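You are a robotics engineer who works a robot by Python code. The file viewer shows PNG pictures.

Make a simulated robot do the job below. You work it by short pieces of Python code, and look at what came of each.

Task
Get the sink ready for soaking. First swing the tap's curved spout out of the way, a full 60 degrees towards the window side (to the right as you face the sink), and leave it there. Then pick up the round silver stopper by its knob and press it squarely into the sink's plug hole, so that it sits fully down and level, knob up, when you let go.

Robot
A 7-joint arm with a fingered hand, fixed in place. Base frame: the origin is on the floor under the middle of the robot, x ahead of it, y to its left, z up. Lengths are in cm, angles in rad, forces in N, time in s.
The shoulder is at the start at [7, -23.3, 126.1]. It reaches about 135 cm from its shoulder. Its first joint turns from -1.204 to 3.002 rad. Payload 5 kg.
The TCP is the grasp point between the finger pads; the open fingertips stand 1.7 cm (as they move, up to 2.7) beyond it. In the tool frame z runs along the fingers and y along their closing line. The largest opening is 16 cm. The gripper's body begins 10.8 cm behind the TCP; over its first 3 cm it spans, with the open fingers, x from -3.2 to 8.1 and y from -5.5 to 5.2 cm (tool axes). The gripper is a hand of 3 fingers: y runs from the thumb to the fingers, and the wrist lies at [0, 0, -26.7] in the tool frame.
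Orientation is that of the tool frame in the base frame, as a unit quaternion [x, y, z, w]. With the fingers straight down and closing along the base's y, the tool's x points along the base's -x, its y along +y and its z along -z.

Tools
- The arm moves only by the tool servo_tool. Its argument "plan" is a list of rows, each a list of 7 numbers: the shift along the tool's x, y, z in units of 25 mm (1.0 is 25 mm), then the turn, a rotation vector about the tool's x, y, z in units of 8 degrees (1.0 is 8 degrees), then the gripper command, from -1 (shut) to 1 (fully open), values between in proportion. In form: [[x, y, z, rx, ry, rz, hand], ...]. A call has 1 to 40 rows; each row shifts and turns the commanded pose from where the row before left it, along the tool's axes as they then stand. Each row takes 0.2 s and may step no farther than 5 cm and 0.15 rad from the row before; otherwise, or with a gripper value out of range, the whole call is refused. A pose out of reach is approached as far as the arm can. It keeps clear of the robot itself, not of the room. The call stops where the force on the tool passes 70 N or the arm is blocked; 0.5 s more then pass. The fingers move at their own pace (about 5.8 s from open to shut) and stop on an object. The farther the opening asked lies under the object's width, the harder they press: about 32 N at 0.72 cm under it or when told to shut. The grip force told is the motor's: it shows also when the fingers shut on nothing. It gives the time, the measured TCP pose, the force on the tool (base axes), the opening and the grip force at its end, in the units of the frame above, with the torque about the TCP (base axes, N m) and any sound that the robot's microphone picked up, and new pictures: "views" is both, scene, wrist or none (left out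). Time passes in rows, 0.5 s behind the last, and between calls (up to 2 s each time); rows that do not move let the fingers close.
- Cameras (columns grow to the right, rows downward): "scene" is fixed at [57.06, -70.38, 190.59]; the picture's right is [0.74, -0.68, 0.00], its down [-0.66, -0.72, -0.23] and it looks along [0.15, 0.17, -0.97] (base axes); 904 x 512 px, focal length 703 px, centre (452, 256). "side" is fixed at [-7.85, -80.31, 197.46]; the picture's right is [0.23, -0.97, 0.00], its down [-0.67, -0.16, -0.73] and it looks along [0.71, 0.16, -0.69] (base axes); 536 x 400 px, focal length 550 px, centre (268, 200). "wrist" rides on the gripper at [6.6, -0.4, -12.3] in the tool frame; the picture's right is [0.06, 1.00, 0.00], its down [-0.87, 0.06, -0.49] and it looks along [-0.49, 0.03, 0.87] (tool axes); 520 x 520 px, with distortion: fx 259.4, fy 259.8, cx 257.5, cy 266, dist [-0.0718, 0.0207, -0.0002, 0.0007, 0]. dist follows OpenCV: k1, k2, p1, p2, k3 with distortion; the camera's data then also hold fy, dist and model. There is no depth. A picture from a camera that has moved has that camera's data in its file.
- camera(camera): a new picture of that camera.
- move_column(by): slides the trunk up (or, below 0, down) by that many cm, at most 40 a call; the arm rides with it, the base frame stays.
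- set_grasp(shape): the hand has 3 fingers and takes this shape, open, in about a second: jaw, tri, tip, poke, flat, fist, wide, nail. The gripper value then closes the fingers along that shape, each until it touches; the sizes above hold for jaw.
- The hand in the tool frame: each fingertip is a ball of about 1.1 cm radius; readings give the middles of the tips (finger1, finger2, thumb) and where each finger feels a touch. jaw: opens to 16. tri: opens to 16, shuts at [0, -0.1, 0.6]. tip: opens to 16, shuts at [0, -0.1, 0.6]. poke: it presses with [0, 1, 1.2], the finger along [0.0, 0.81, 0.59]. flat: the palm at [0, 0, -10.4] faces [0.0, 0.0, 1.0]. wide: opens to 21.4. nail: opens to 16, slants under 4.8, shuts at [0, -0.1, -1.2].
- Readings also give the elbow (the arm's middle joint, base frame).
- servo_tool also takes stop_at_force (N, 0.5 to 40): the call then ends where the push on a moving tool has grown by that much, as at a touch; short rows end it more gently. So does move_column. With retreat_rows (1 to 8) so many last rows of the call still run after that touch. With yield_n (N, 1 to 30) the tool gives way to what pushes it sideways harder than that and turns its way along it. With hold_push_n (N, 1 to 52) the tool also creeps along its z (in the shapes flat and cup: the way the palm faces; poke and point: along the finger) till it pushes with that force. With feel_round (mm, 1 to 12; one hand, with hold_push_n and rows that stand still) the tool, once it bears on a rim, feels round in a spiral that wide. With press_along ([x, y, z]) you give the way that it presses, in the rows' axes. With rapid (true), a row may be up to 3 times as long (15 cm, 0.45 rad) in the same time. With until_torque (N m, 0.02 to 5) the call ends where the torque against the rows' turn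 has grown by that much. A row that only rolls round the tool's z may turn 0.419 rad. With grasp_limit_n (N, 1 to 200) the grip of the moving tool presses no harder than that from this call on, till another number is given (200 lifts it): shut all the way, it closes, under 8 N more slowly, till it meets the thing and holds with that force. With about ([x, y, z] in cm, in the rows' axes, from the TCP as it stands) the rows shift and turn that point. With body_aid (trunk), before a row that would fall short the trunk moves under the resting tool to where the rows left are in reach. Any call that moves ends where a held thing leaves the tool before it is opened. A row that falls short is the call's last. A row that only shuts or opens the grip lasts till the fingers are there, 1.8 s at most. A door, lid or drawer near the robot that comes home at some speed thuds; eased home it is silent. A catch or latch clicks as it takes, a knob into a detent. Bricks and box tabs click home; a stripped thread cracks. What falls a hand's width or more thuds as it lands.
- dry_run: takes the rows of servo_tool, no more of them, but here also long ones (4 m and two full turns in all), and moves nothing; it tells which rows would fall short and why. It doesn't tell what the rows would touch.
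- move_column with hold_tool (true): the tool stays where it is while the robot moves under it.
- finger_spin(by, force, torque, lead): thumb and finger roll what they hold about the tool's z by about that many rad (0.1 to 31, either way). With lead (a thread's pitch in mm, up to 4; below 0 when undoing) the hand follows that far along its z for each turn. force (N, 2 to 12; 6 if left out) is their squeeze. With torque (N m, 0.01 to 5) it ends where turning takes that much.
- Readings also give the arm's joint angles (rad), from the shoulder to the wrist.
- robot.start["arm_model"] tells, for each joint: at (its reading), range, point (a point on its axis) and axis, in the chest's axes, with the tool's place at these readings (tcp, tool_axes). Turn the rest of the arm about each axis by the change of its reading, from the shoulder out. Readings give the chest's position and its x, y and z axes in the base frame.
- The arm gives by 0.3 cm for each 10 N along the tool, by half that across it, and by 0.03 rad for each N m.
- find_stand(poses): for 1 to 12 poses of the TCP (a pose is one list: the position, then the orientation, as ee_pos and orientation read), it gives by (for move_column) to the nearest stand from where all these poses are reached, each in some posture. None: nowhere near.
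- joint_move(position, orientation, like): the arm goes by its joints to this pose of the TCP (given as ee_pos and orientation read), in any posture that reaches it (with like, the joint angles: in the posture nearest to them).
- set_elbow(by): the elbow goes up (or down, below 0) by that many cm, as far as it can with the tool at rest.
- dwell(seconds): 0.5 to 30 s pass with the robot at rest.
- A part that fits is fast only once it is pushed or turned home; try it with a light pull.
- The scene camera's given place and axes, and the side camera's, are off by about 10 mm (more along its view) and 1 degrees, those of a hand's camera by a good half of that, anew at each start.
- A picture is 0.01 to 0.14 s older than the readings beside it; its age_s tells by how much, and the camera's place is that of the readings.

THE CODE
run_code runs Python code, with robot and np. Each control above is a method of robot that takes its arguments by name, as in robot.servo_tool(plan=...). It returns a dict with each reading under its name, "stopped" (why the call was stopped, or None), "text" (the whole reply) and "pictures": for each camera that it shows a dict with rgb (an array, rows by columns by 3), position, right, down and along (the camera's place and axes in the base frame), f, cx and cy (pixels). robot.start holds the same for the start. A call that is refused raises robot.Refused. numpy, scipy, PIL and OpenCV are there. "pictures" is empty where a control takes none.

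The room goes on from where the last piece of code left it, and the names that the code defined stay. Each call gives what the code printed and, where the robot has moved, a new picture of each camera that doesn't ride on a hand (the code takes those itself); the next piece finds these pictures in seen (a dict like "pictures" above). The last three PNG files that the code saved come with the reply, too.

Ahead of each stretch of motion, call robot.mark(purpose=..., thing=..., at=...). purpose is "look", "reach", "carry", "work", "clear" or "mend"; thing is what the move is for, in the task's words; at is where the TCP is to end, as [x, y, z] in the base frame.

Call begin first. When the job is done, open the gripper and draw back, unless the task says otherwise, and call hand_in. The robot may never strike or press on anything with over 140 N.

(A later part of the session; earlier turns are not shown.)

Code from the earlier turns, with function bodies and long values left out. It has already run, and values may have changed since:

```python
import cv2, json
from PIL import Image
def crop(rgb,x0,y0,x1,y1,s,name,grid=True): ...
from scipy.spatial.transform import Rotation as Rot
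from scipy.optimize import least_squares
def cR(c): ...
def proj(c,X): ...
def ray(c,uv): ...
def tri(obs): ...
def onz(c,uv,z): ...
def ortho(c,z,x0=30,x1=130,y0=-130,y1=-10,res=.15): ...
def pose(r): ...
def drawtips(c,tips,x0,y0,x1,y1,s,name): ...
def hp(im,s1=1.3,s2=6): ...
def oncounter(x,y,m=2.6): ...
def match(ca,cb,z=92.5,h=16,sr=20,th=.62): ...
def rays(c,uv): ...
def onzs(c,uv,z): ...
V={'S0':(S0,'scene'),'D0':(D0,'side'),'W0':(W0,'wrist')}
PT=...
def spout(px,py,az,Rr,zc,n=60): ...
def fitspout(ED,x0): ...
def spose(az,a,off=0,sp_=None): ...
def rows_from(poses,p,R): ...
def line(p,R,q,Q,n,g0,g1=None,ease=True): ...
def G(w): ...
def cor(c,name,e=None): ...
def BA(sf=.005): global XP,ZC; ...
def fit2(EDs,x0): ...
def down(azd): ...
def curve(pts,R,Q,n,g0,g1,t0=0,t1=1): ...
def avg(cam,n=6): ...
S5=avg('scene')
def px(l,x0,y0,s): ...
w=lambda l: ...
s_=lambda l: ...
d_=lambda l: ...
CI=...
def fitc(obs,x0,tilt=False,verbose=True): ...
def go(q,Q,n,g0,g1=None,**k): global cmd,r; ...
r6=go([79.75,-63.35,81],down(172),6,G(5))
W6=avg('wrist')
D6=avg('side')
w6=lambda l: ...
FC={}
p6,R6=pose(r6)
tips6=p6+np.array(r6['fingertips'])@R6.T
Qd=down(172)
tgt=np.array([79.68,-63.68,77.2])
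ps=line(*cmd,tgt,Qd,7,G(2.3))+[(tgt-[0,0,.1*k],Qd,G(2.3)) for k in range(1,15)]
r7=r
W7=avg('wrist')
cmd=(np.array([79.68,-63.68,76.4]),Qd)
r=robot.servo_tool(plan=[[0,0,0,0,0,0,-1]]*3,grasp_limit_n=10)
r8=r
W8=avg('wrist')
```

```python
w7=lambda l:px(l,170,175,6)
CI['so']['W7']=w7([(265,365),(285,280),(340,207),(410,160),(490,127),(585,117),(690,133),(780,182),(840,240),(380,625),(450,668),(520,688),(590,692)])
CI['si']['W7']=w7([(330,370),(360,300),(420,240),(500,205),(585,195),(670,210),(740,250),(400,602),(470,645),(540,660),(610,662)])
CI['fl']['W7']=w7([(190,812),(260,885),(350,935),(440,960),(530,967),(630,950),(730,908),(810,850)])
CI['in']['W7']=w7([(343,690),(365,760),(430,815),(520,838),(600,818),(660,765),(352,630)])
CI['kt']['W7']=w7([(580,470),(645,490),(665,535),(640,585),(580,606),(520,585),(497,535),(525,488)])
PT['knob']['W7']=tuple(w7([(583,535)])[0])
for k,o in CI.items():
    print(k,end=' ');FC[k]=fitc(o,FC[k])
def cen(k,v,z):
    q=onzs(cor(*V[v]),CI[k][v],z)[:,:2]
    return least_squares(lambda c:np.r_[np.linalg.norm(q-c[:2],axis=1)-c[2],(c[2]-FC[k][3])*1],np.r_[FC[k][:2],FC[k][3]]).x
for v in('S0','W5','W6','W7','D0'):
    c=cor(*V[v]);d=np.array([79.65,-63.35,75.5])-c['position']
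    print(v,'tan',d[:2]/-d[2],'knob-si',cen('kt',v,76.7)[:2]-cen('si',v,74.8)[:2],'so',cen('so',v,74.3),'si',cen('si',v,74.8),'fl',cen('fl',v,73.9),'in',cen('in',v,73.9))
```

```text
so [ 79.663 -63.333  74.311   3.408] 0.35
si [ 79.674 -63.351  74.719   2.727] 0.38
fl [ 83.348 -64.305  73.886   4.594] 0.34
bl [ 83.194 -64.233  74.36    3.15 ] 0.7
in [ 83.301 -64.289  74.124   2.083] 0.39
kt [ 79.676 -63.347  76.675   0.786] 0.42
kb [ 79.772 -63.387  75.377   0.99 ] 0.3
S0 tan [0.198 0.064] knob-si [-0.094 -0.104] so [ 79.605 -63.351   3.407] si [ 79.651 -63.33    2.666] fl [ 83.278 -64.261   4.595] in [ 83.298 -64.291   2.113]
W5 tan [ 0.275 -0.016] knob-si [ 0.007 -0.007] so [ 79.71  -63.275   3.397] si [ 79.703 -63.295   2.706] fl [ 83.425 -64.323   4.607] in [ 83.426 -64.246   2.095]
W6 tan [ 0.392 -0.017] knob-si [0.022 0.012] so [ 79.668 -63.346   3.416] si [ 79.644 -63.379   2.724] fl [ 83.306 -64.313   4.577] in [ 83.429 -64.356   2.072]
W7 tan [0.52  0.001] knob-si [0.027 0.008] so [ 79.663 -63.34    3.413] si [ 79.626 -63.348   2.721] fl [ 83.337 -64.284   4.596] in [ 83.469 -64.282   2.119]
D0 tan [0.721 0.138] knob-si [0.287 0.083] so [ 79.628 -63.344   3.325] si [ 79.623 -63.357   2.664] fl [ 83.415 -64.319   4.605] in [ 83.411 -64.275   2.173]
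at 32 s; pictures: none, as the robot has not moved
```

```python
robot.mark(purpose='carry',thing="round silver stopper",at=[83.34,-64.65,76.2])
c0=cmd[0];c1=np.array([83.39,-64.68,79.4])
ps=curve([c0,c0+[0,0,1.6],c0+[.5,-.13,3.4],c0+[2.2,-.6,4.1],c1],Qd,Qd,12,-1,-1)
r=robot.servo_tool(plan=rows_from(ps,*cmd));cmd=(c1,Qd);print(r['text']);r9=r
W9=avg('wrist');V['W9']=(W9,'wrist');print(W9['position'],W8['position'],W7['position'])
crop(W9['rgb'],170,155,350,320,6,'a.png');
D9=avg('side');crop(D9['rgb'],245,250,325,322,12,'b.png');
```

```text
t: 35.1
ee_pos: [83.25, -64.66, 79.65]
orientation: [0.071, 0.997, 0.0, -0.001]
force: [-0.6, -1.7, -0.6]
wrist_torque: [0.03, -0.01, -0.01]
finger_gap: 0.83
gripper_force: 10.3
shape: jaw
fingertips: [[1.58, 1.45, 0.61], [-1.5, 1.33, 0.59], [0.02, -1.6, 0.54]]
touch: [[0.89, 0.92, 0.56], [-0.78, 0.94, 0.6], [0.05, -0.84, 0.54]]
joint angles: [-1.131, 2.377, 0.375, 1.323, -0.761, 0.492, 0.721]
elbow: [45.91, -61.13, 140.38]
joints allow a turn about the tool's z of: [2.269, -4.014]
trunk travel left (down, up): [-65.0, 29.0]
chest position: [0.58, -0.76, 125.93]
chest axes: [[1.0, 0.0, -0.0049], [0.0, 1.0, 0.0055], [0.0049, -0.0055, 1.0]]
[ 76.7  -64.11  92.09] [ 72.91 -62.96  89.03] [ 72.99 -63.07  89.01]
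at 35 s; pictures: scene, side, a.png, b.png
```

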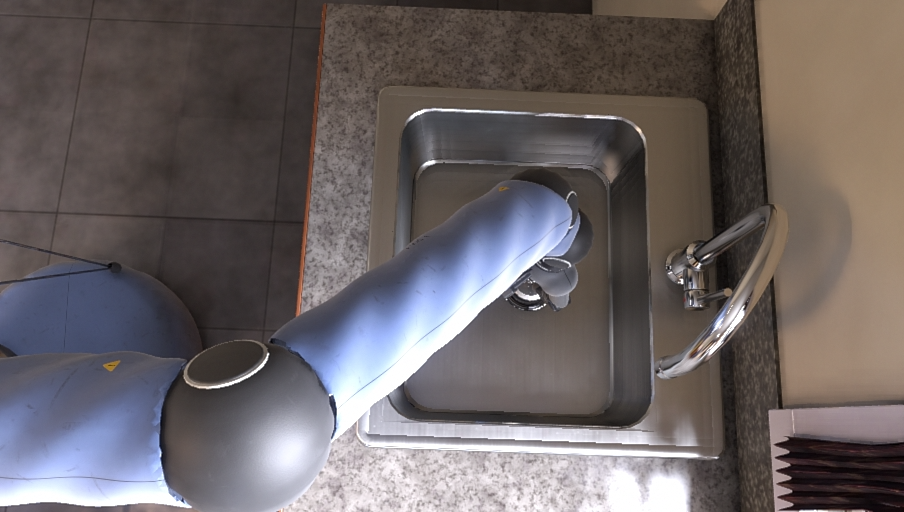

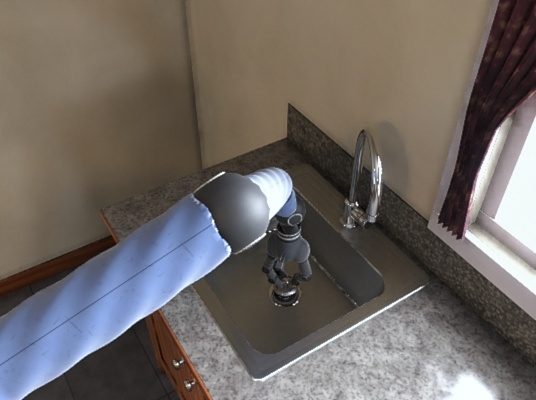

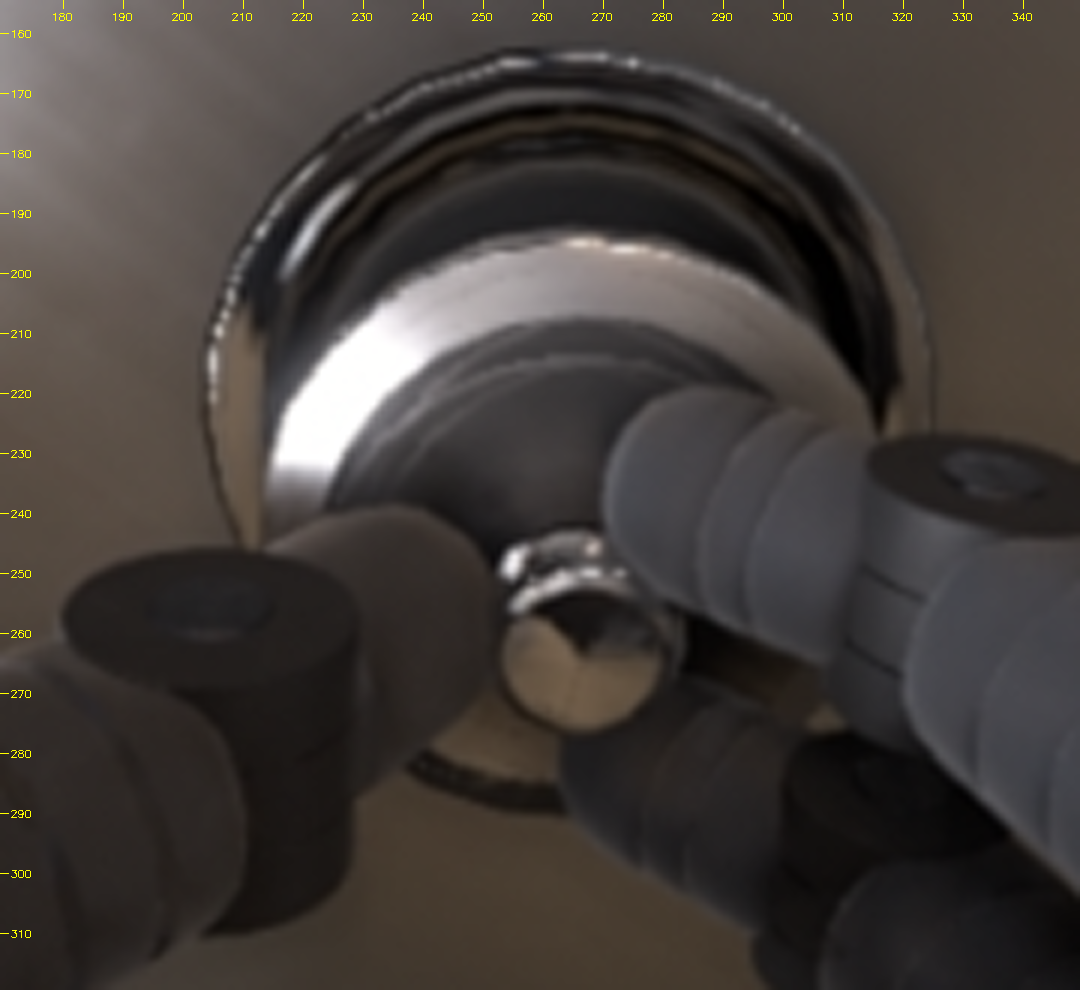

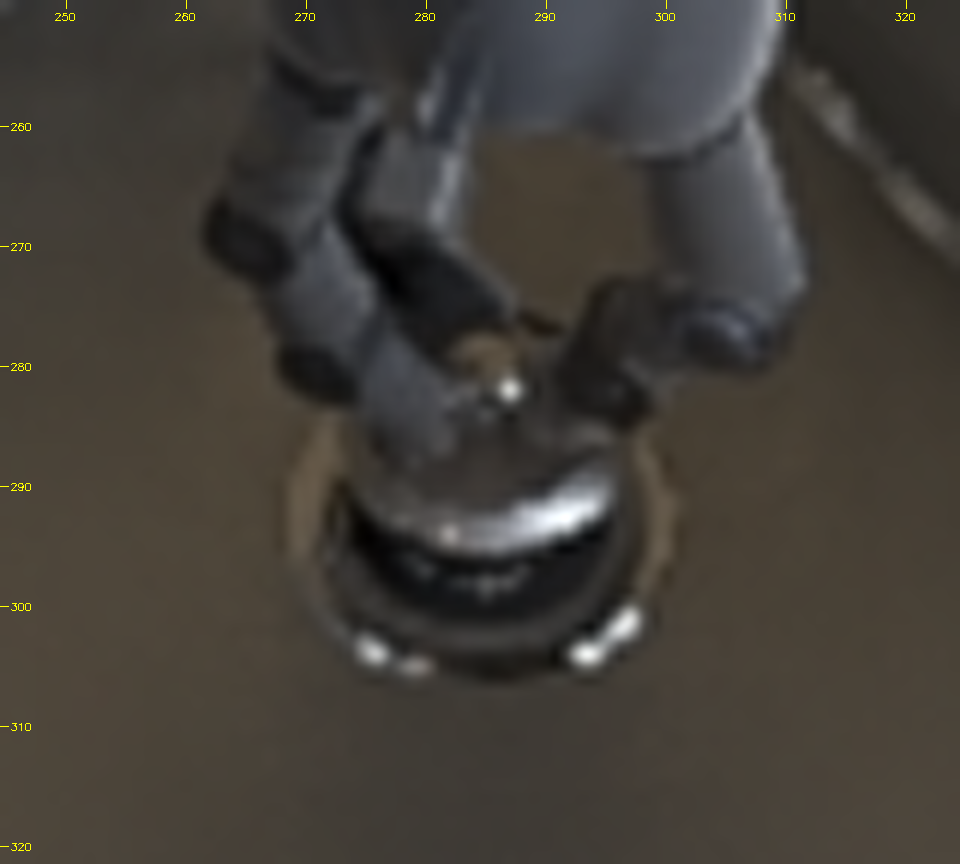

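```python
w9=lambda l:px(l,170,155,6)
CI['fl']['W9']=w9([(235,535),(208,450),(200,370),(220,280),(275,185),(360,110),(450,65),(540,48),(640,55),(740,85),(830,150),(895,235),(930,330),(935,410)])
fitc(CI['fl'],FC['fl']);fitc(CI['fl'],FC['fl'],True)
print('fl',cen('fl','W9',73.9))
dz=W9['position'][2]-W7['position'][2]
tmp={'so':w9([(265,500),(283,405),(340,330),(410,275),(490,242),(580,233),(690,255),(780,303),(840,362),(420,775),(480,803),(545,813)]),'si':w9([(327,495),(360,420),(420,360),(500,325),(585,315),(670,330),(740,370),(430,750),(480,770),(550,782)])}
for k in tmp:
    CI[k]['W9']=tmp[k];print(k,cen(k,'W9',{'so':74.3,'si':74.8}[k]+dz));del CI[k]['W9']
```

```text
[ 83.295 -64.337  73.914   4.619] 0.5
[ 83.279 -64.355  74.005   4.612   0.017  -0.017] 0.49
fl [ 83.3   -64.399   4.648]
so [ 83.352 -64.402   3.425]
si [ 83.314 -64.416   2.725]
at 35 s; pictures: none, as the robot has not moved
```

```python
robot.mark(purpose='carry',thing="round silver stopper into the plug hole",at=[83.3,-64.64,76.0])
tgt=np.array([83.36,-64.65,76.8])
ps=line(*cmd,tgt,Qd,5,-1)+[(tgt-[0,0,.1*k],Qd,-1) for k in range(1,25)]
r=robot.servo_tool(plan=rows_from(ps,*cmd),stop_at_force=4);print(r['text']);r10=r
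W10=avg('wrist');V['W10']=(W10,'wrist');print(W10['position'])
crop(W10['rgb'],170,165,350,330,6,'a.png');
D10=avg('side');crop(D10['rgb'],245,250,325,322,12,'b.png');
```

```text
t: 38.1
ee_pos: [83.34, -64.78, 76.63]
orientation: [0.071, 0.997, 0.0, 0.0]
force: [0.0, -0.4, 0.1]
wrist_torque: [0.01, 0.0, -0.01]
finger_gap: 0.8
gripper_force: 9.2
shape: jaw
fingertips: [[1.58, 1.45, 0.61], [-1.5, 1.33, 0.59], [0.02, -1.6, 0.54]]
touch: [[0.89, 0.91, 0.63], [-0.85, 0.93, 0.64], [0.05, -0.78, 0.61]]
joint angles: [-1.141, 2.452, 0.223, 1.325, -0.565, 0.532, 0.841]
elbow: [48.47, -58.15, 141.17]
joints allow a turn about the tool's z of: [2.094, -4.014]
trunk travel left (down, up): [-65.1, 28.9]
chest position: [0.57, -0.74, 125.95]
chest axes: [[1.0, 0.0, -0.0048], [0.0, 1.0, 0.0053], [0.0048, -0.0053, 1.0]]
stopped in row 12: the force on the tool changed by as much as was asked; the commanded pose now lies on the row's line, as far along as the tool got
[ 76.66 -63.96  88.93]
at 38 s; pictures: scene, side, a.png, b.png
```

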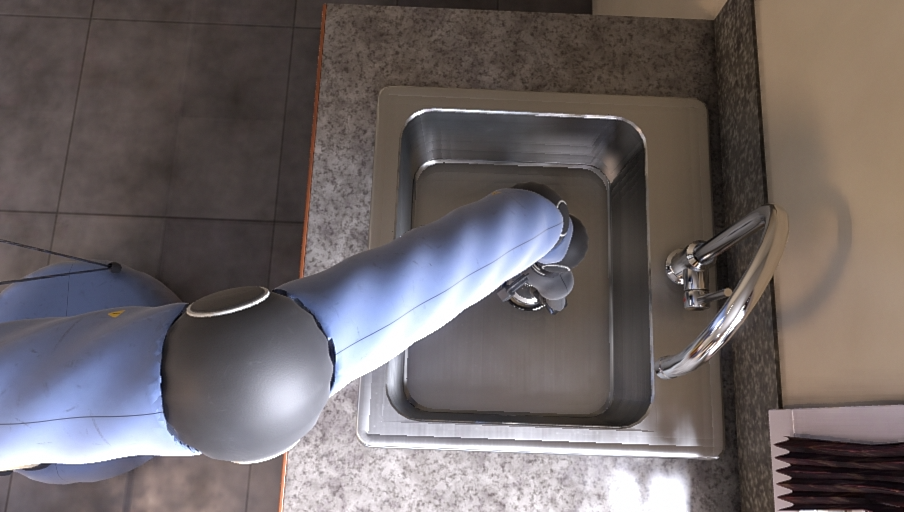

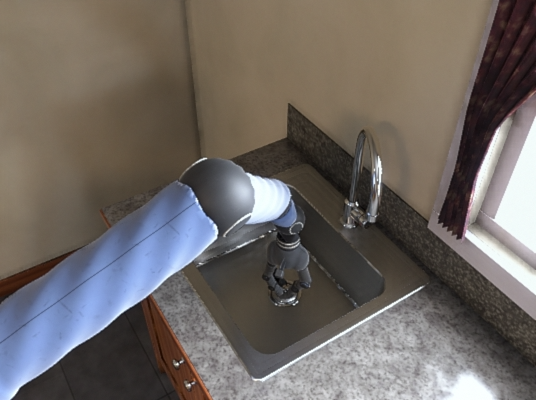

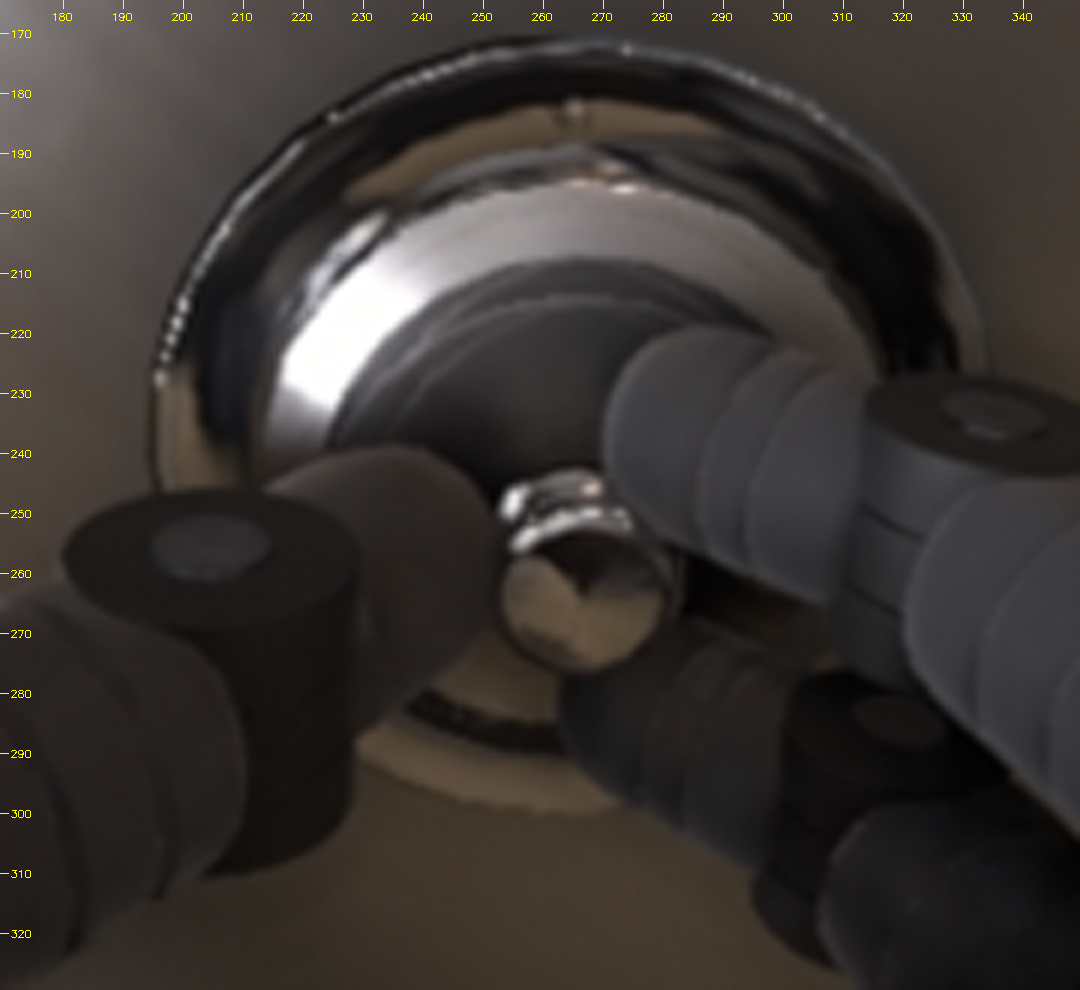

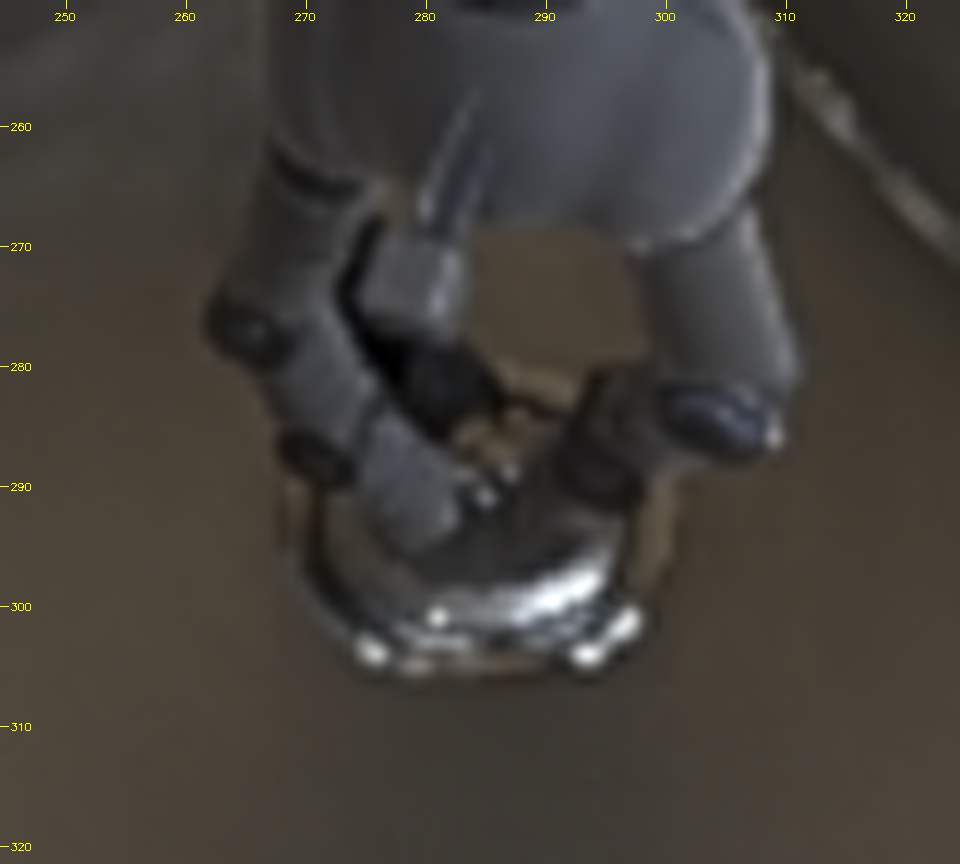

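```python
robot.mark(purpose='work',thing="press the stopper into the plug hole",at=[83.3,-64.68,76.0])
r=robot.servo_tool(plan=[[0,0,0,0,0,0,-1]]*8,hold_push_n=20);print(r['text']);r11=r
W11=avg('wrist');V['W11']=(W11,'wrist');print(W11['position'])
crop(W11['rgb'],170,165,350,330,6,'a.png');
D11=avg('side');crop(D11['rgb'],245,250,325,322,12,'b.png');
```

```text
t: 39.9
ee_pos: [83.35, -64.76, 76.59]
orientation: [0.072, 0.997, -0.001, 0.0]
force: [-2.0, 1.0, 19.3]
mean force: [-1.13, -0.49, 17.15]
wrist_torque: [-0.05, 0.1, 0.02]
finger_gap: 0.86
gripper_force: 9.9
shape: jaw
fingertips: [[1.58, 1.45, 0.61], [-1.5, 1.33, 0.59], [0.04, -1.64, 0.38]]
touch: [[1.26, 0.96, 1.17], [-0.98, 0.91, 1.12], [0.06, -1.34, 1.11]]
joint angles: [-1.15, 2.454, 0.225, 1.318, -0.564, 0.534, 0.841]
elbow: [48.71, -58.37, 140.88]
joints allow a turn about the tool's z of: [2.094, -4.014]
trunk travel left (down, up): [-65.1, 28.9]
chest position: [0.53, -0.54, 125.99]
chest axes: [[1.0, 0.0, -0.003], [0.0, 1.0, 0.0041], [0.003, -0.0041, 1.0]]
[ 76.7  -63.95  88.9 ]
at 40 s; pictures: scene, side, a.png, b.png
```

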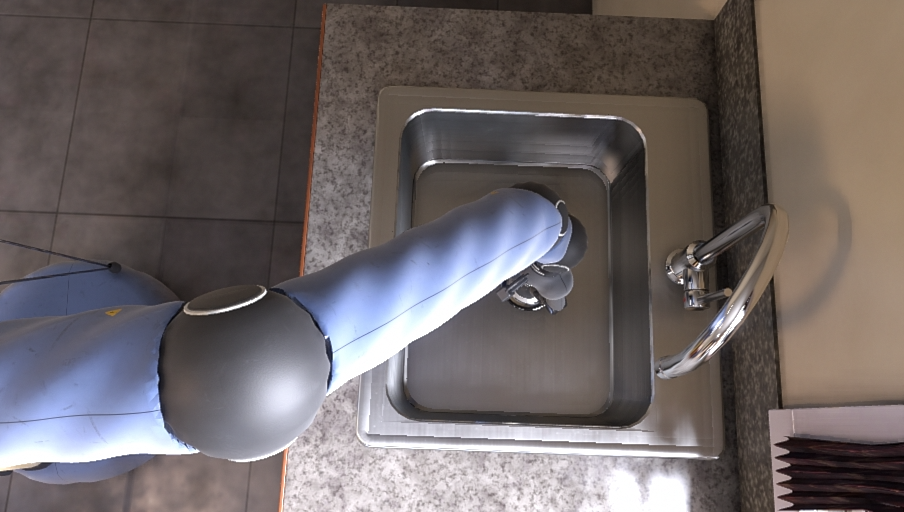

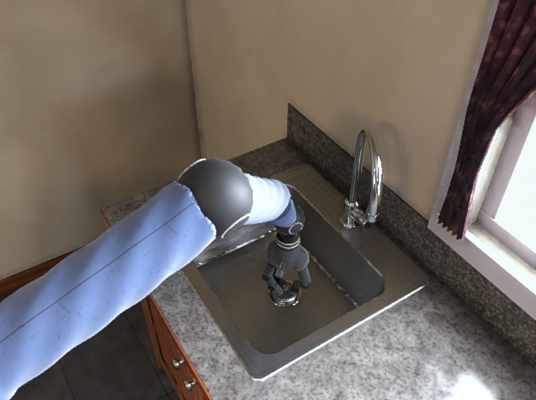

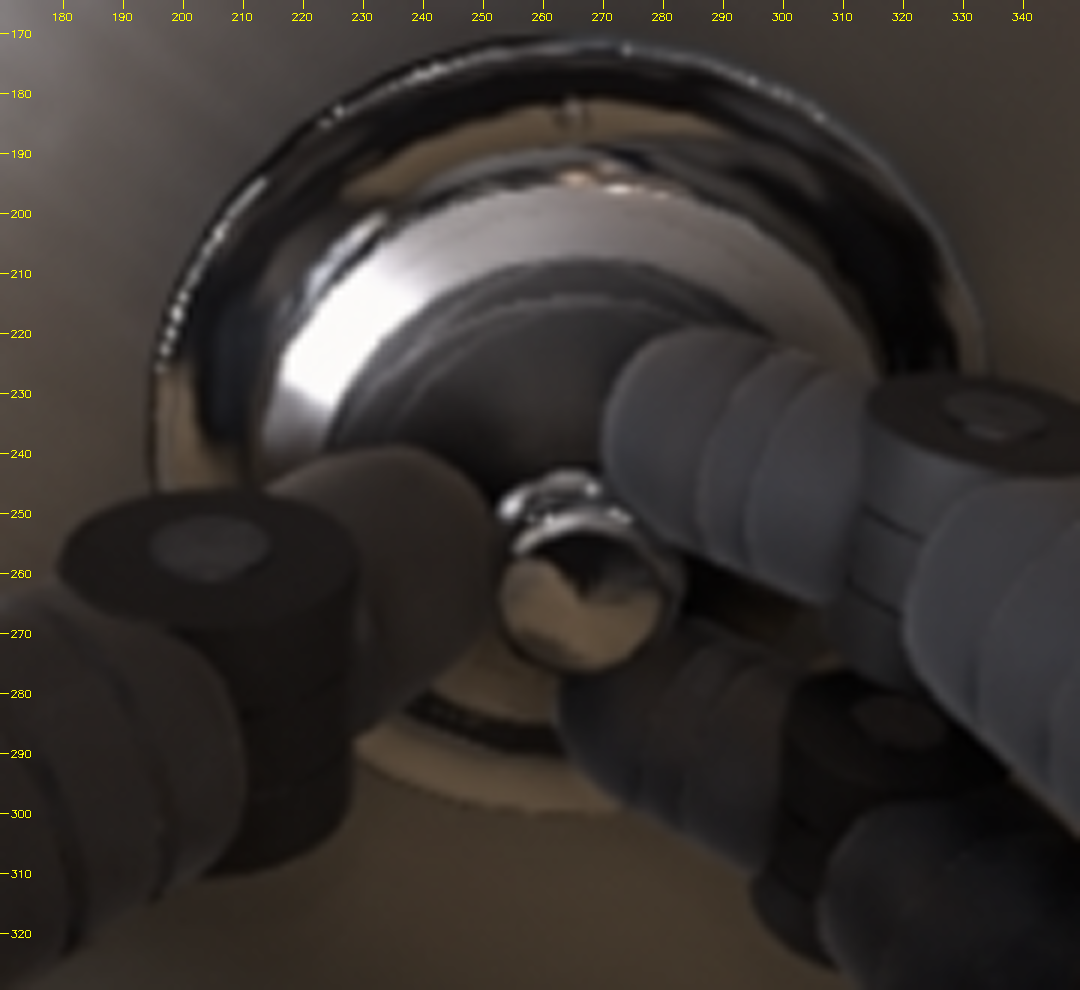

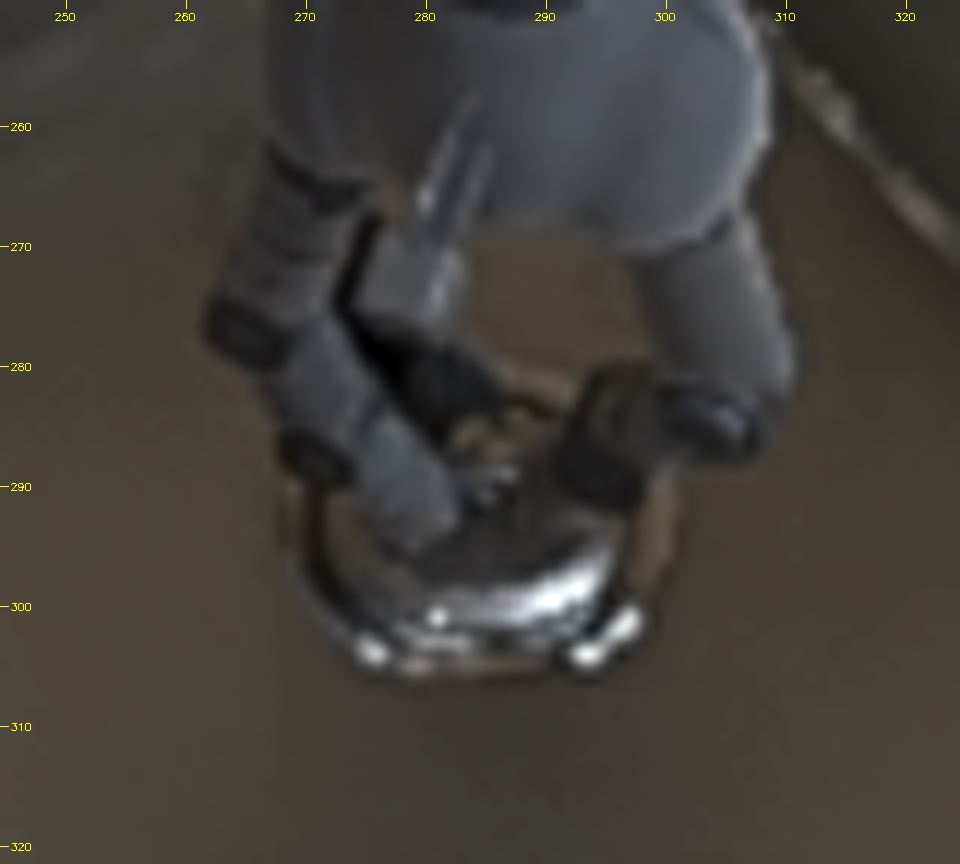

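```python
def polar(v,c0,z,r0=1.5,r1=5.2):
    c=cor(*V[v]);rr=np.arange(r0,r1,.02);th=np.radians(np.arange(0,360,.4))
    Rr,T=np.meshgrid(rr,th,indexing='ij');Pp=np.c_[(c0[0]+Rr*np.cos(T)).ravel(),(c0[1]+Rr*np.sin(T)).ravel(),np.full(T.size,z)]
    uv=proj(c,Pp).astype(np.float32).reshape(T.shape+(2,));im=cv2.remap(np.ascontiguousarray(c['rgb']),uv[...,0],uv[...,1],cv2.INTER_CUBIC)
    im=(255*(im/255.)**.6).astype(np.uint8)
    for k in np.arange(2,5.1,.5):
        y=int(round((k-r0)/.02));im[y,::12]=(255,255,0);cv2.putText(im,'%.1f'%k,(2,y+4),0,.35,(255,255,0),1)
    cv2.putText(im,v,(40,14),0,.5,(0,255,0),1);return im
w11=lambda l:px(l,170,165,6)
CI['fl']['W11']=w11([(152,480),(150,400),(175,295),(235,200),(330,108),(430,58),(540,36),(640,42),(750,72),(850,128),(930,210),(980,305),(990,360),(365,755),(440,790),(520,810),(600,812)])
for v in('W5','W6','W7','W9','W11'):print(v,cen('fl',v,73.9))
tmp={'so':w11([(260,440),(283,350),(340,275),(410,222),(490,192),(580,182),(690,200),(780,248),(840,305),(420,720),(480,745),(545,755)]),'si':w11([(327,440),(360,362),(420,302),(500,266),(585,257),(670,272),(740,311),(430,690),(480,712),(550,725)])}
for k in tmp:
    CI[k]['W11']=tmp[k];print(k,[cen(k,'W11',{'so':74.3,'si':74.8}[k]+dz) for dz in(0,-.1,-.2)]);del CI[k]['W11']
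Image.fromarray(np.vstack([polar(v,cen('fl',v,73.9),73.9) for v in('S0','D0','W5','W6','W9','W11')])).save('a.png')
am=robot.start['arm_model']
def fk(rr):
    p=np.array(am['tcp'],float)
    for j in range(6,-1,-1):
        ax=np.array(am['axis'][j]);o=np.array(am['point'][j]);p=o+Rot.from_rotvec(ax/np.linalg.norm(ax)*(rr['joint angles'][j]-am['at'][j])).apply(p-o)
    return np.array(rr['chest position'])+p@np.array(rr['chest axes'])
for rr in(r6,r7,r8,r9,r10,r11):print(rr['ee_pos'],fk(rr))
```

```text
W5 [ 83.425 -64.323   4.607]
W6 [ 83.306 -64.313   4.577]
W7 [ 83.337 -64.284   4.596]
W9 [ 83.3   -64.399   4.648]
W11 [ 83.316 -64.301   4.607]
so [array([ 83.407, -64.307,   3.406]), array([ 83.454, -64.309,   3.427]), array([ 83.501, -64.311,   3.447])]
si [array([ 83.334, -64.295,   2.72 ]), array([ 83.383, -64.298,   2.736]), array([ 83.431, -64.301,   2.752])]
[79.69, -63.34, 81.18] [ 79.535 -63.012  81.597]
[79.64, -63.69, 76.54] [ 79.575 -63.395  77.121]
[79.61, -63.57, 76.6] [ 79.495 -63.305  77.077]
[83.25, -64.66, 79.65] [ 83.128 -64.362  79.995]
[83.34, -64.78, 76.63] [ 83.129 -64.418  77.048]
[83.35, -64.76, 76.59] [ 83.205 -64.32   76.904]
at 40 s; pictures: a.png
```

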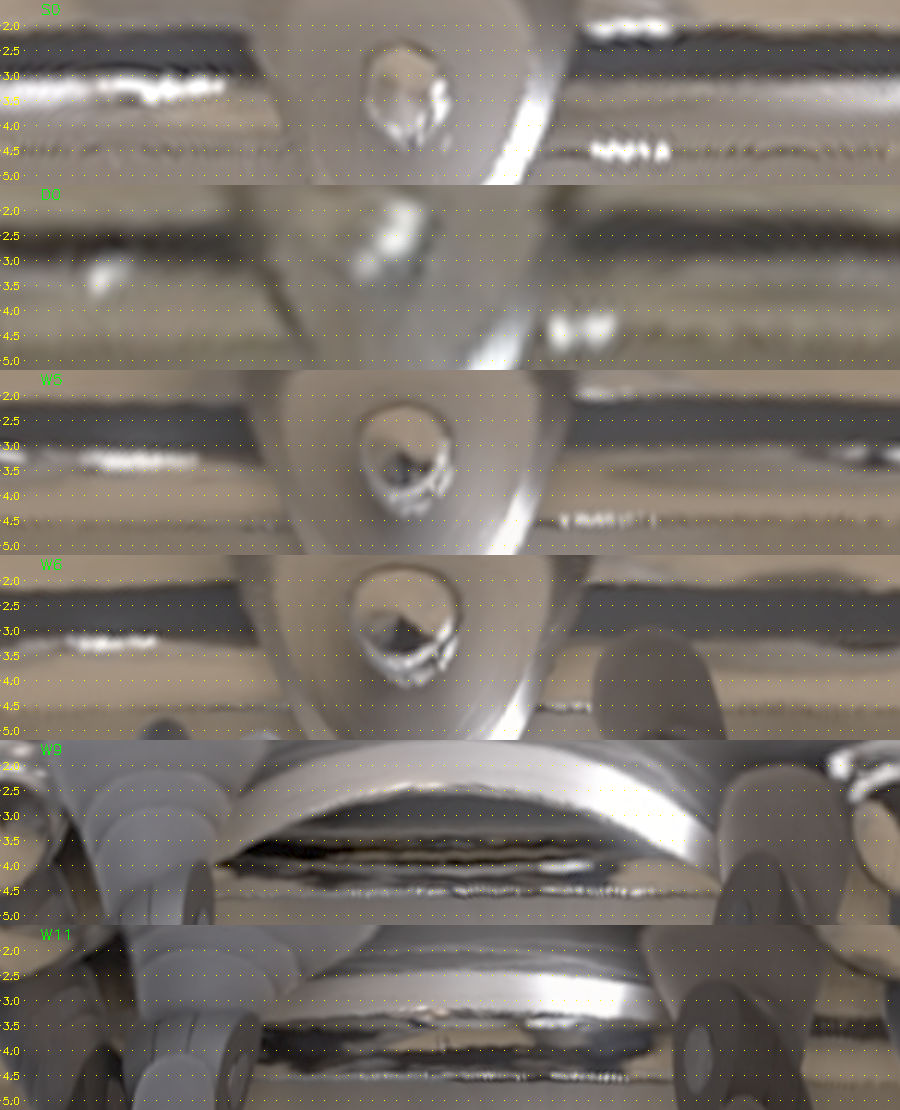

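```python
r=robot.servo_tool(plan=[[0,0,0,0,0,0,-1]]*6,hold_push_n=35);print(r['text']);r12=r
W12=avg('wrist');V['W12']=(W12,'wrist');print(W12['position'],fk(r))
crop(W12['rgb'],170,165,350,330,6,'a.png');
```

```text
t: 41.3
ee_pos: [83.3, -64.74, 76.54]
orientation: [0.072, 0.997, -0.002, 0.0]
force: [-5.2, -0.1, 33.6]
mean force: [-4.25, -0.08, 32.17]
wrist_torque: [-0.11, 0.16, -0.01]
finger_gap: 0.99
gripper_force: 10.2
shape: jaw
fingertips: [[1.5, 1.45, 0.57], [-1.49, 1.17, 0.62], [0.04, -1.64, 0.38]]
touch: [[1.26, 1.03, 1.3], [-1.21, 0.91, 1.3], [0.1, -1.42, 1.31]]
joint angles: [-1.152, 2.471, 0.199, 1.312, -0.532, 0.546, 0.862]
elbow: [49.1, -57.59, 140.81]
joints allow a turn about the tool's z of: [1.92, -4.014]
trunk travel left (down, up): [-65.1, 28.9]
chest position: [0.21, -0.4, 125.98]
chest axes: [[1.0, 0.0, -0.0015], [0.0, 1.0, 0.003], [0.0015, -0.003, 1.0]]
[ 76.63 -63.92  89.01] [ 83.209 -64.287  76.906]
at 41 s; pictures: scene, side, a.png
```

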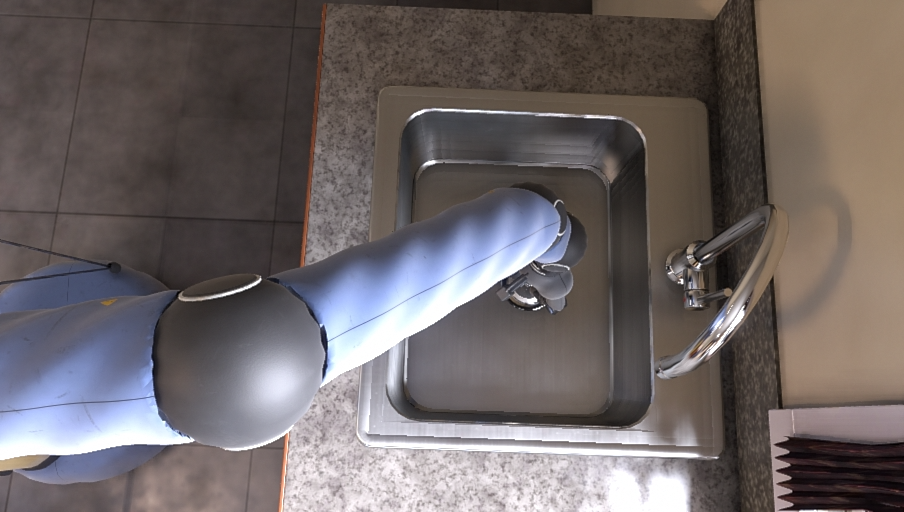

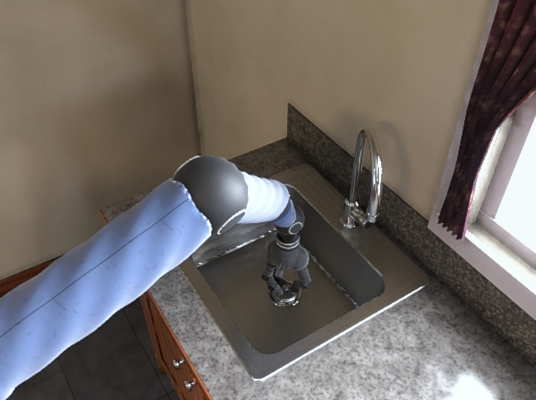

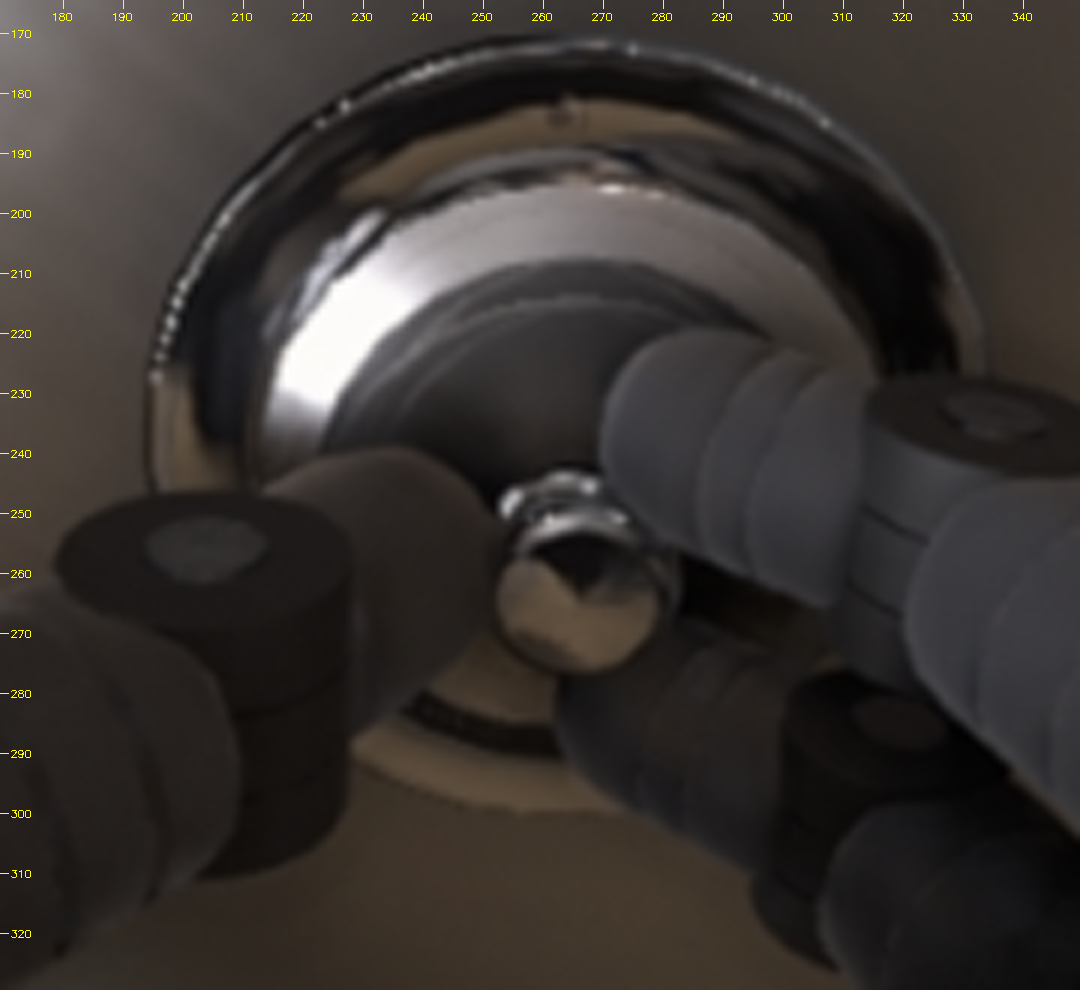

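```python
robot.mark(purpose='clear',thing="round silver stopper",at=[83.3,-64.7,84.0])
r=robot.servo_tool(plan=[[0,0,0,0,0,0,-1]]*6,hold_push_n=1.5);print(r['text'])
assert r['force'][2]<6
r=robot.servo_tool(plan=[[0,0,0,0,0,0,G(3.2)]]+[[0,0,-d/2.5,0,0,0,G(7)] for d in(.6,1.0,1.4,1.6,1.6,1.2)]);print(r['text']);r13=r
W13=avg('wrist');V['W13']=(W13,'wrist');print(W13['position'])
crop(W13['rgb'],190,140,335,275,7,'a.png');
D13=avg('side');crop(D13['rgb'],245,250,325,322,12,'b.png');
```

```text
t: 42.7
ee_pos: [83.25, -64.64, 76.64]
orientation: [0.072, 0.997, 0.001, 0.001]
force: [0.6, 0.7, -0.5]
mean force: [-0.54, 0.18, 7.01]
wrist_torque: [0.02, 0.0, 0.0]
finger_gap: 0.82
gripper_force: 10.6
shape: jaw
fingertips: [[1.46, 1.59, 0.59], [-1.53, 1.27, 0.56], [0.06, -1.56, 0.47]]
touch: [[0.89, 0.93, 0.54], [-0.75, 0.85, 0.65], [0.12, -0.87, 0.63]]
joint angles: [-1.136, 2.464, 0.197, 1.33, -0.536, 0.539, 0.86]
elbow: [48.64, -57.82, 141.36]
joints allow a turn about the tool's z of: [2.094, -4.014]
trunk travel left (down, up): [-65.0, 29.0]
chest position: [0.56, -0.67, 125.97]
chest axes: [[1.0, 0.0, -0.0048], [0.0, 1.0, 0.0053], [0.0048, -0.0053, 1.0]]
t: 45.3
ee_pos: [83.21, -64.64, 84.0]
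orientation: [0.073, 0.997, 0.0, 0.001]
force: [0.4, 0.0, -0.5]
wrist_torque: [0.0, -0.01, -0.05]
finger_gap: 6.92
gripper_force: 0.0
shape: jaw
fingertips: [[1.49, 4.57, 0.66], [-1.44, 4.55, 0.66], [-0.05, -4.74, 0.41]]
joint angles: [-1.014, 2.468, 0.166, 1.375, -0.595, 0.585, 0.84]
elbow: [46.43, -57.62, 146.11]
joints allow a turn about the tool's z of: [2.443, -3.84]
trunk travel left (down, up): [-65.0, 29.0]
chest position: [0.51, -0.65, 125.97]
chest axes: [[1.0, 0.0001, -0.0045], [0.0, 1.0, 0.0052], [0.0045, -0.0052, 1.0]]
[ 76.61 -64.02  96.37]
at 45 s; pictures: scene, side, a.png, b.png
```

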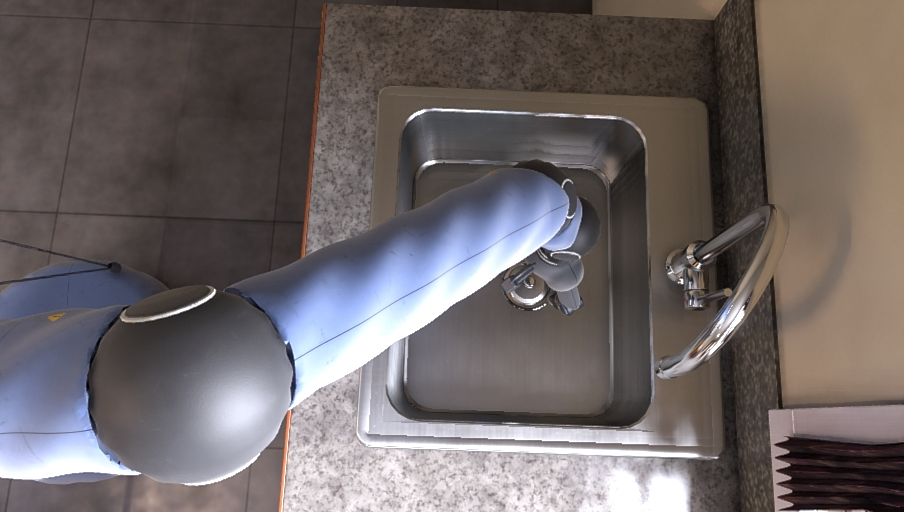

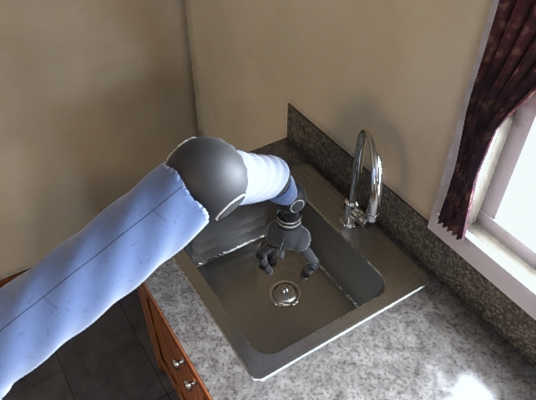

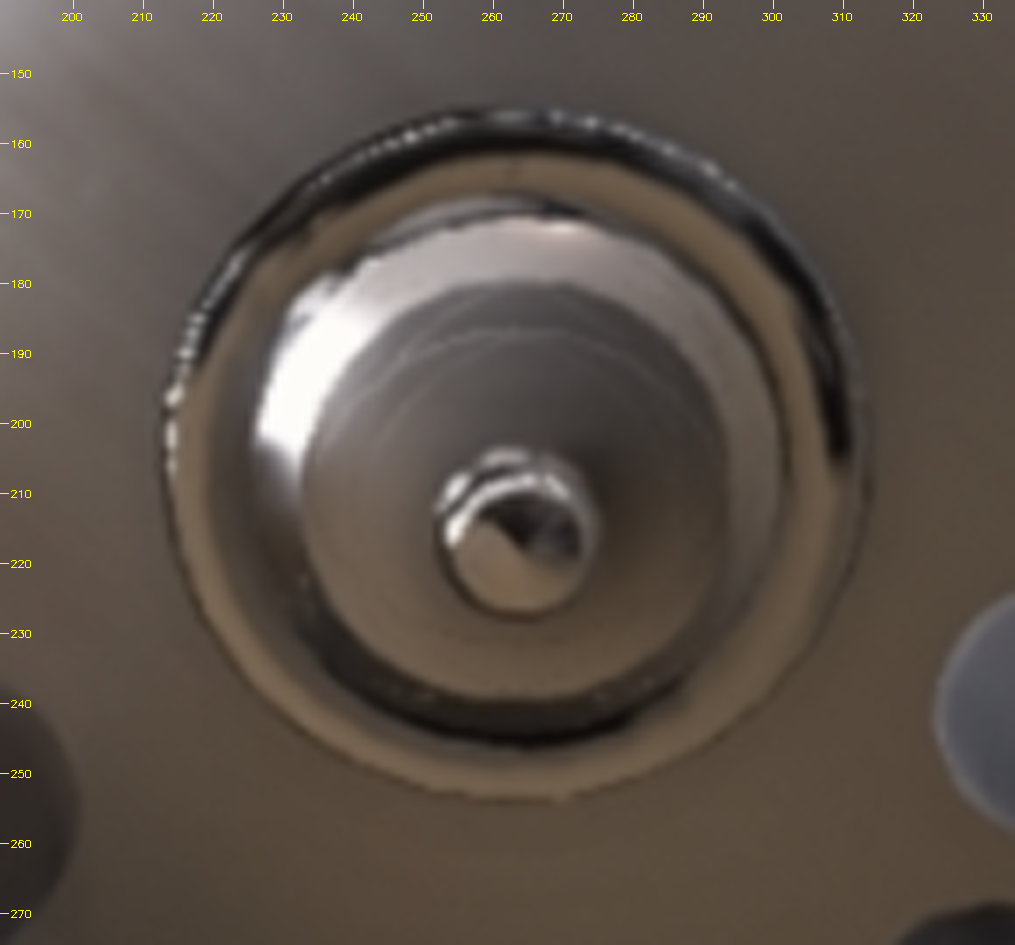

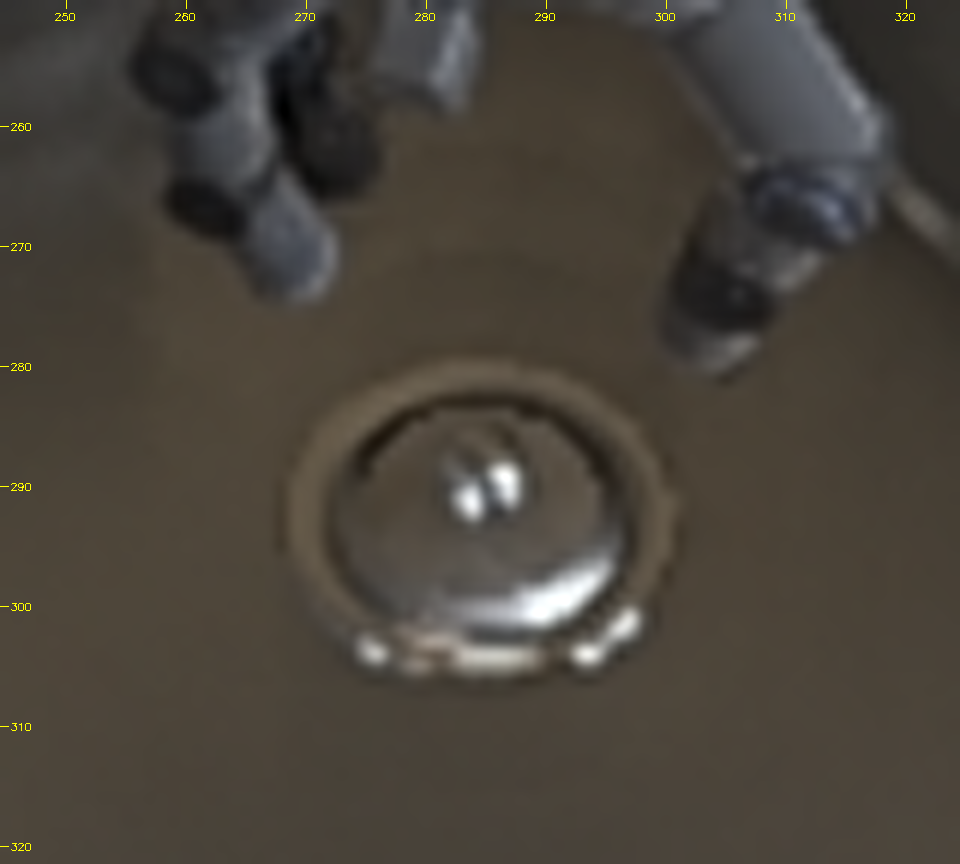

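```python
c0=np.array([83.3,-64.65,83.8]);c1=np.array([62,-56,118.])
robot.mark(purpose='clear',thing="sink",at=[float(v) for v in c1])
ps=curve([c0,(81,-63.5,96),(73,-60.5,109),c1],Qd,Qd,14,G(8),1)
r=robot.servo_tool(plan=rows_from(ps,c0,Qd));print(r['text'])
S14=avg('scene');W14=avg('wrist');V['W14']=(W14,'wrist')
crop(S14['rgb'],490,245,570,322,11,'a.png')
u=proj(cor(W14,'wrist'),[83.3,-64.3,74])[0].astype(int);crop(W14['rgb'],u[0]-35,u[1]-35,u[0]+35,u[1]+35,11,'b.png')
w13=lambda l:px(l,190,140,7)
tmp={'fl':w13([(163,450),(190,325),(260,215),(370,140),(510,107),(650,130),(770,210),(850,335),(872,470),(835,610),(745,720),(630,785),(515,802),(400,783),(285,715),(195,595)]),
'si':w13([(302,490),(325,395),(400,315),(520,279),(630,310),(705,390),(730,490),(700,600),(620,678),(515,700),(415,675),(335,600)]),
'kt':w13([(520,492),(575,515),(588,555),(565,598),(520,614),(472,597),(452,555),(470,512)])}
for k,z in(('fl',73.9),('si',74.72),('kt',76.62)):
    CI[k]['W13']=tmp[k];print(k,cen(k,'W13',z));del CI[k]['W13']
print('spout shift px',cv2.phaseCorrelate(hp(S5['rgb'])[300:390,650:765],hp(S14['rgb'])[300:390,650:765]))
```

```text
t: 48.6
ee_pos: [61.92, -55.87, 118.19]
orientation: [0.073, 0.997, 0.0, 0.002]
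force: [-0.4, 0.1, 0.4]
wrist_torque: [-0.03, 0.0, -0.03]
finger_gap: 15.86
gripper_force: 0.0
shape: jaw
fingertips: [[1.5, 9.14, 0.62], [-1.43, 9.06, 0.61], [-0.01, -9.19, 0.43]]
joint angles: [-0.215, 2.33, 0.182, 1.916, -1.178, 0.642, 0.78]
elbow: [18.99, -63.47, 163.74]
joints allow a turn about the tool's z of: [2.269, -3.84]
trunk travel left (down, up): [-65.0, 29.0]
chest position: [0.28, -0.62, 126.05]
chest axes: [[1.0, 0.0001, -0.0024], [-0.0001, 1.0, 0.0052], [0.0024, -0.0052, 1.0]]
fl [ 83.216 -64.282   4.611]
si [ 83.173 -64.307   2.718]
kt [ 83.184 -64.305   0.774]
spout shift px ((-0.04608867783573345, -0.021051896334441267), 0.9073625011797305)
at 49 s; pictures: scene, side, a.png, b.png
```

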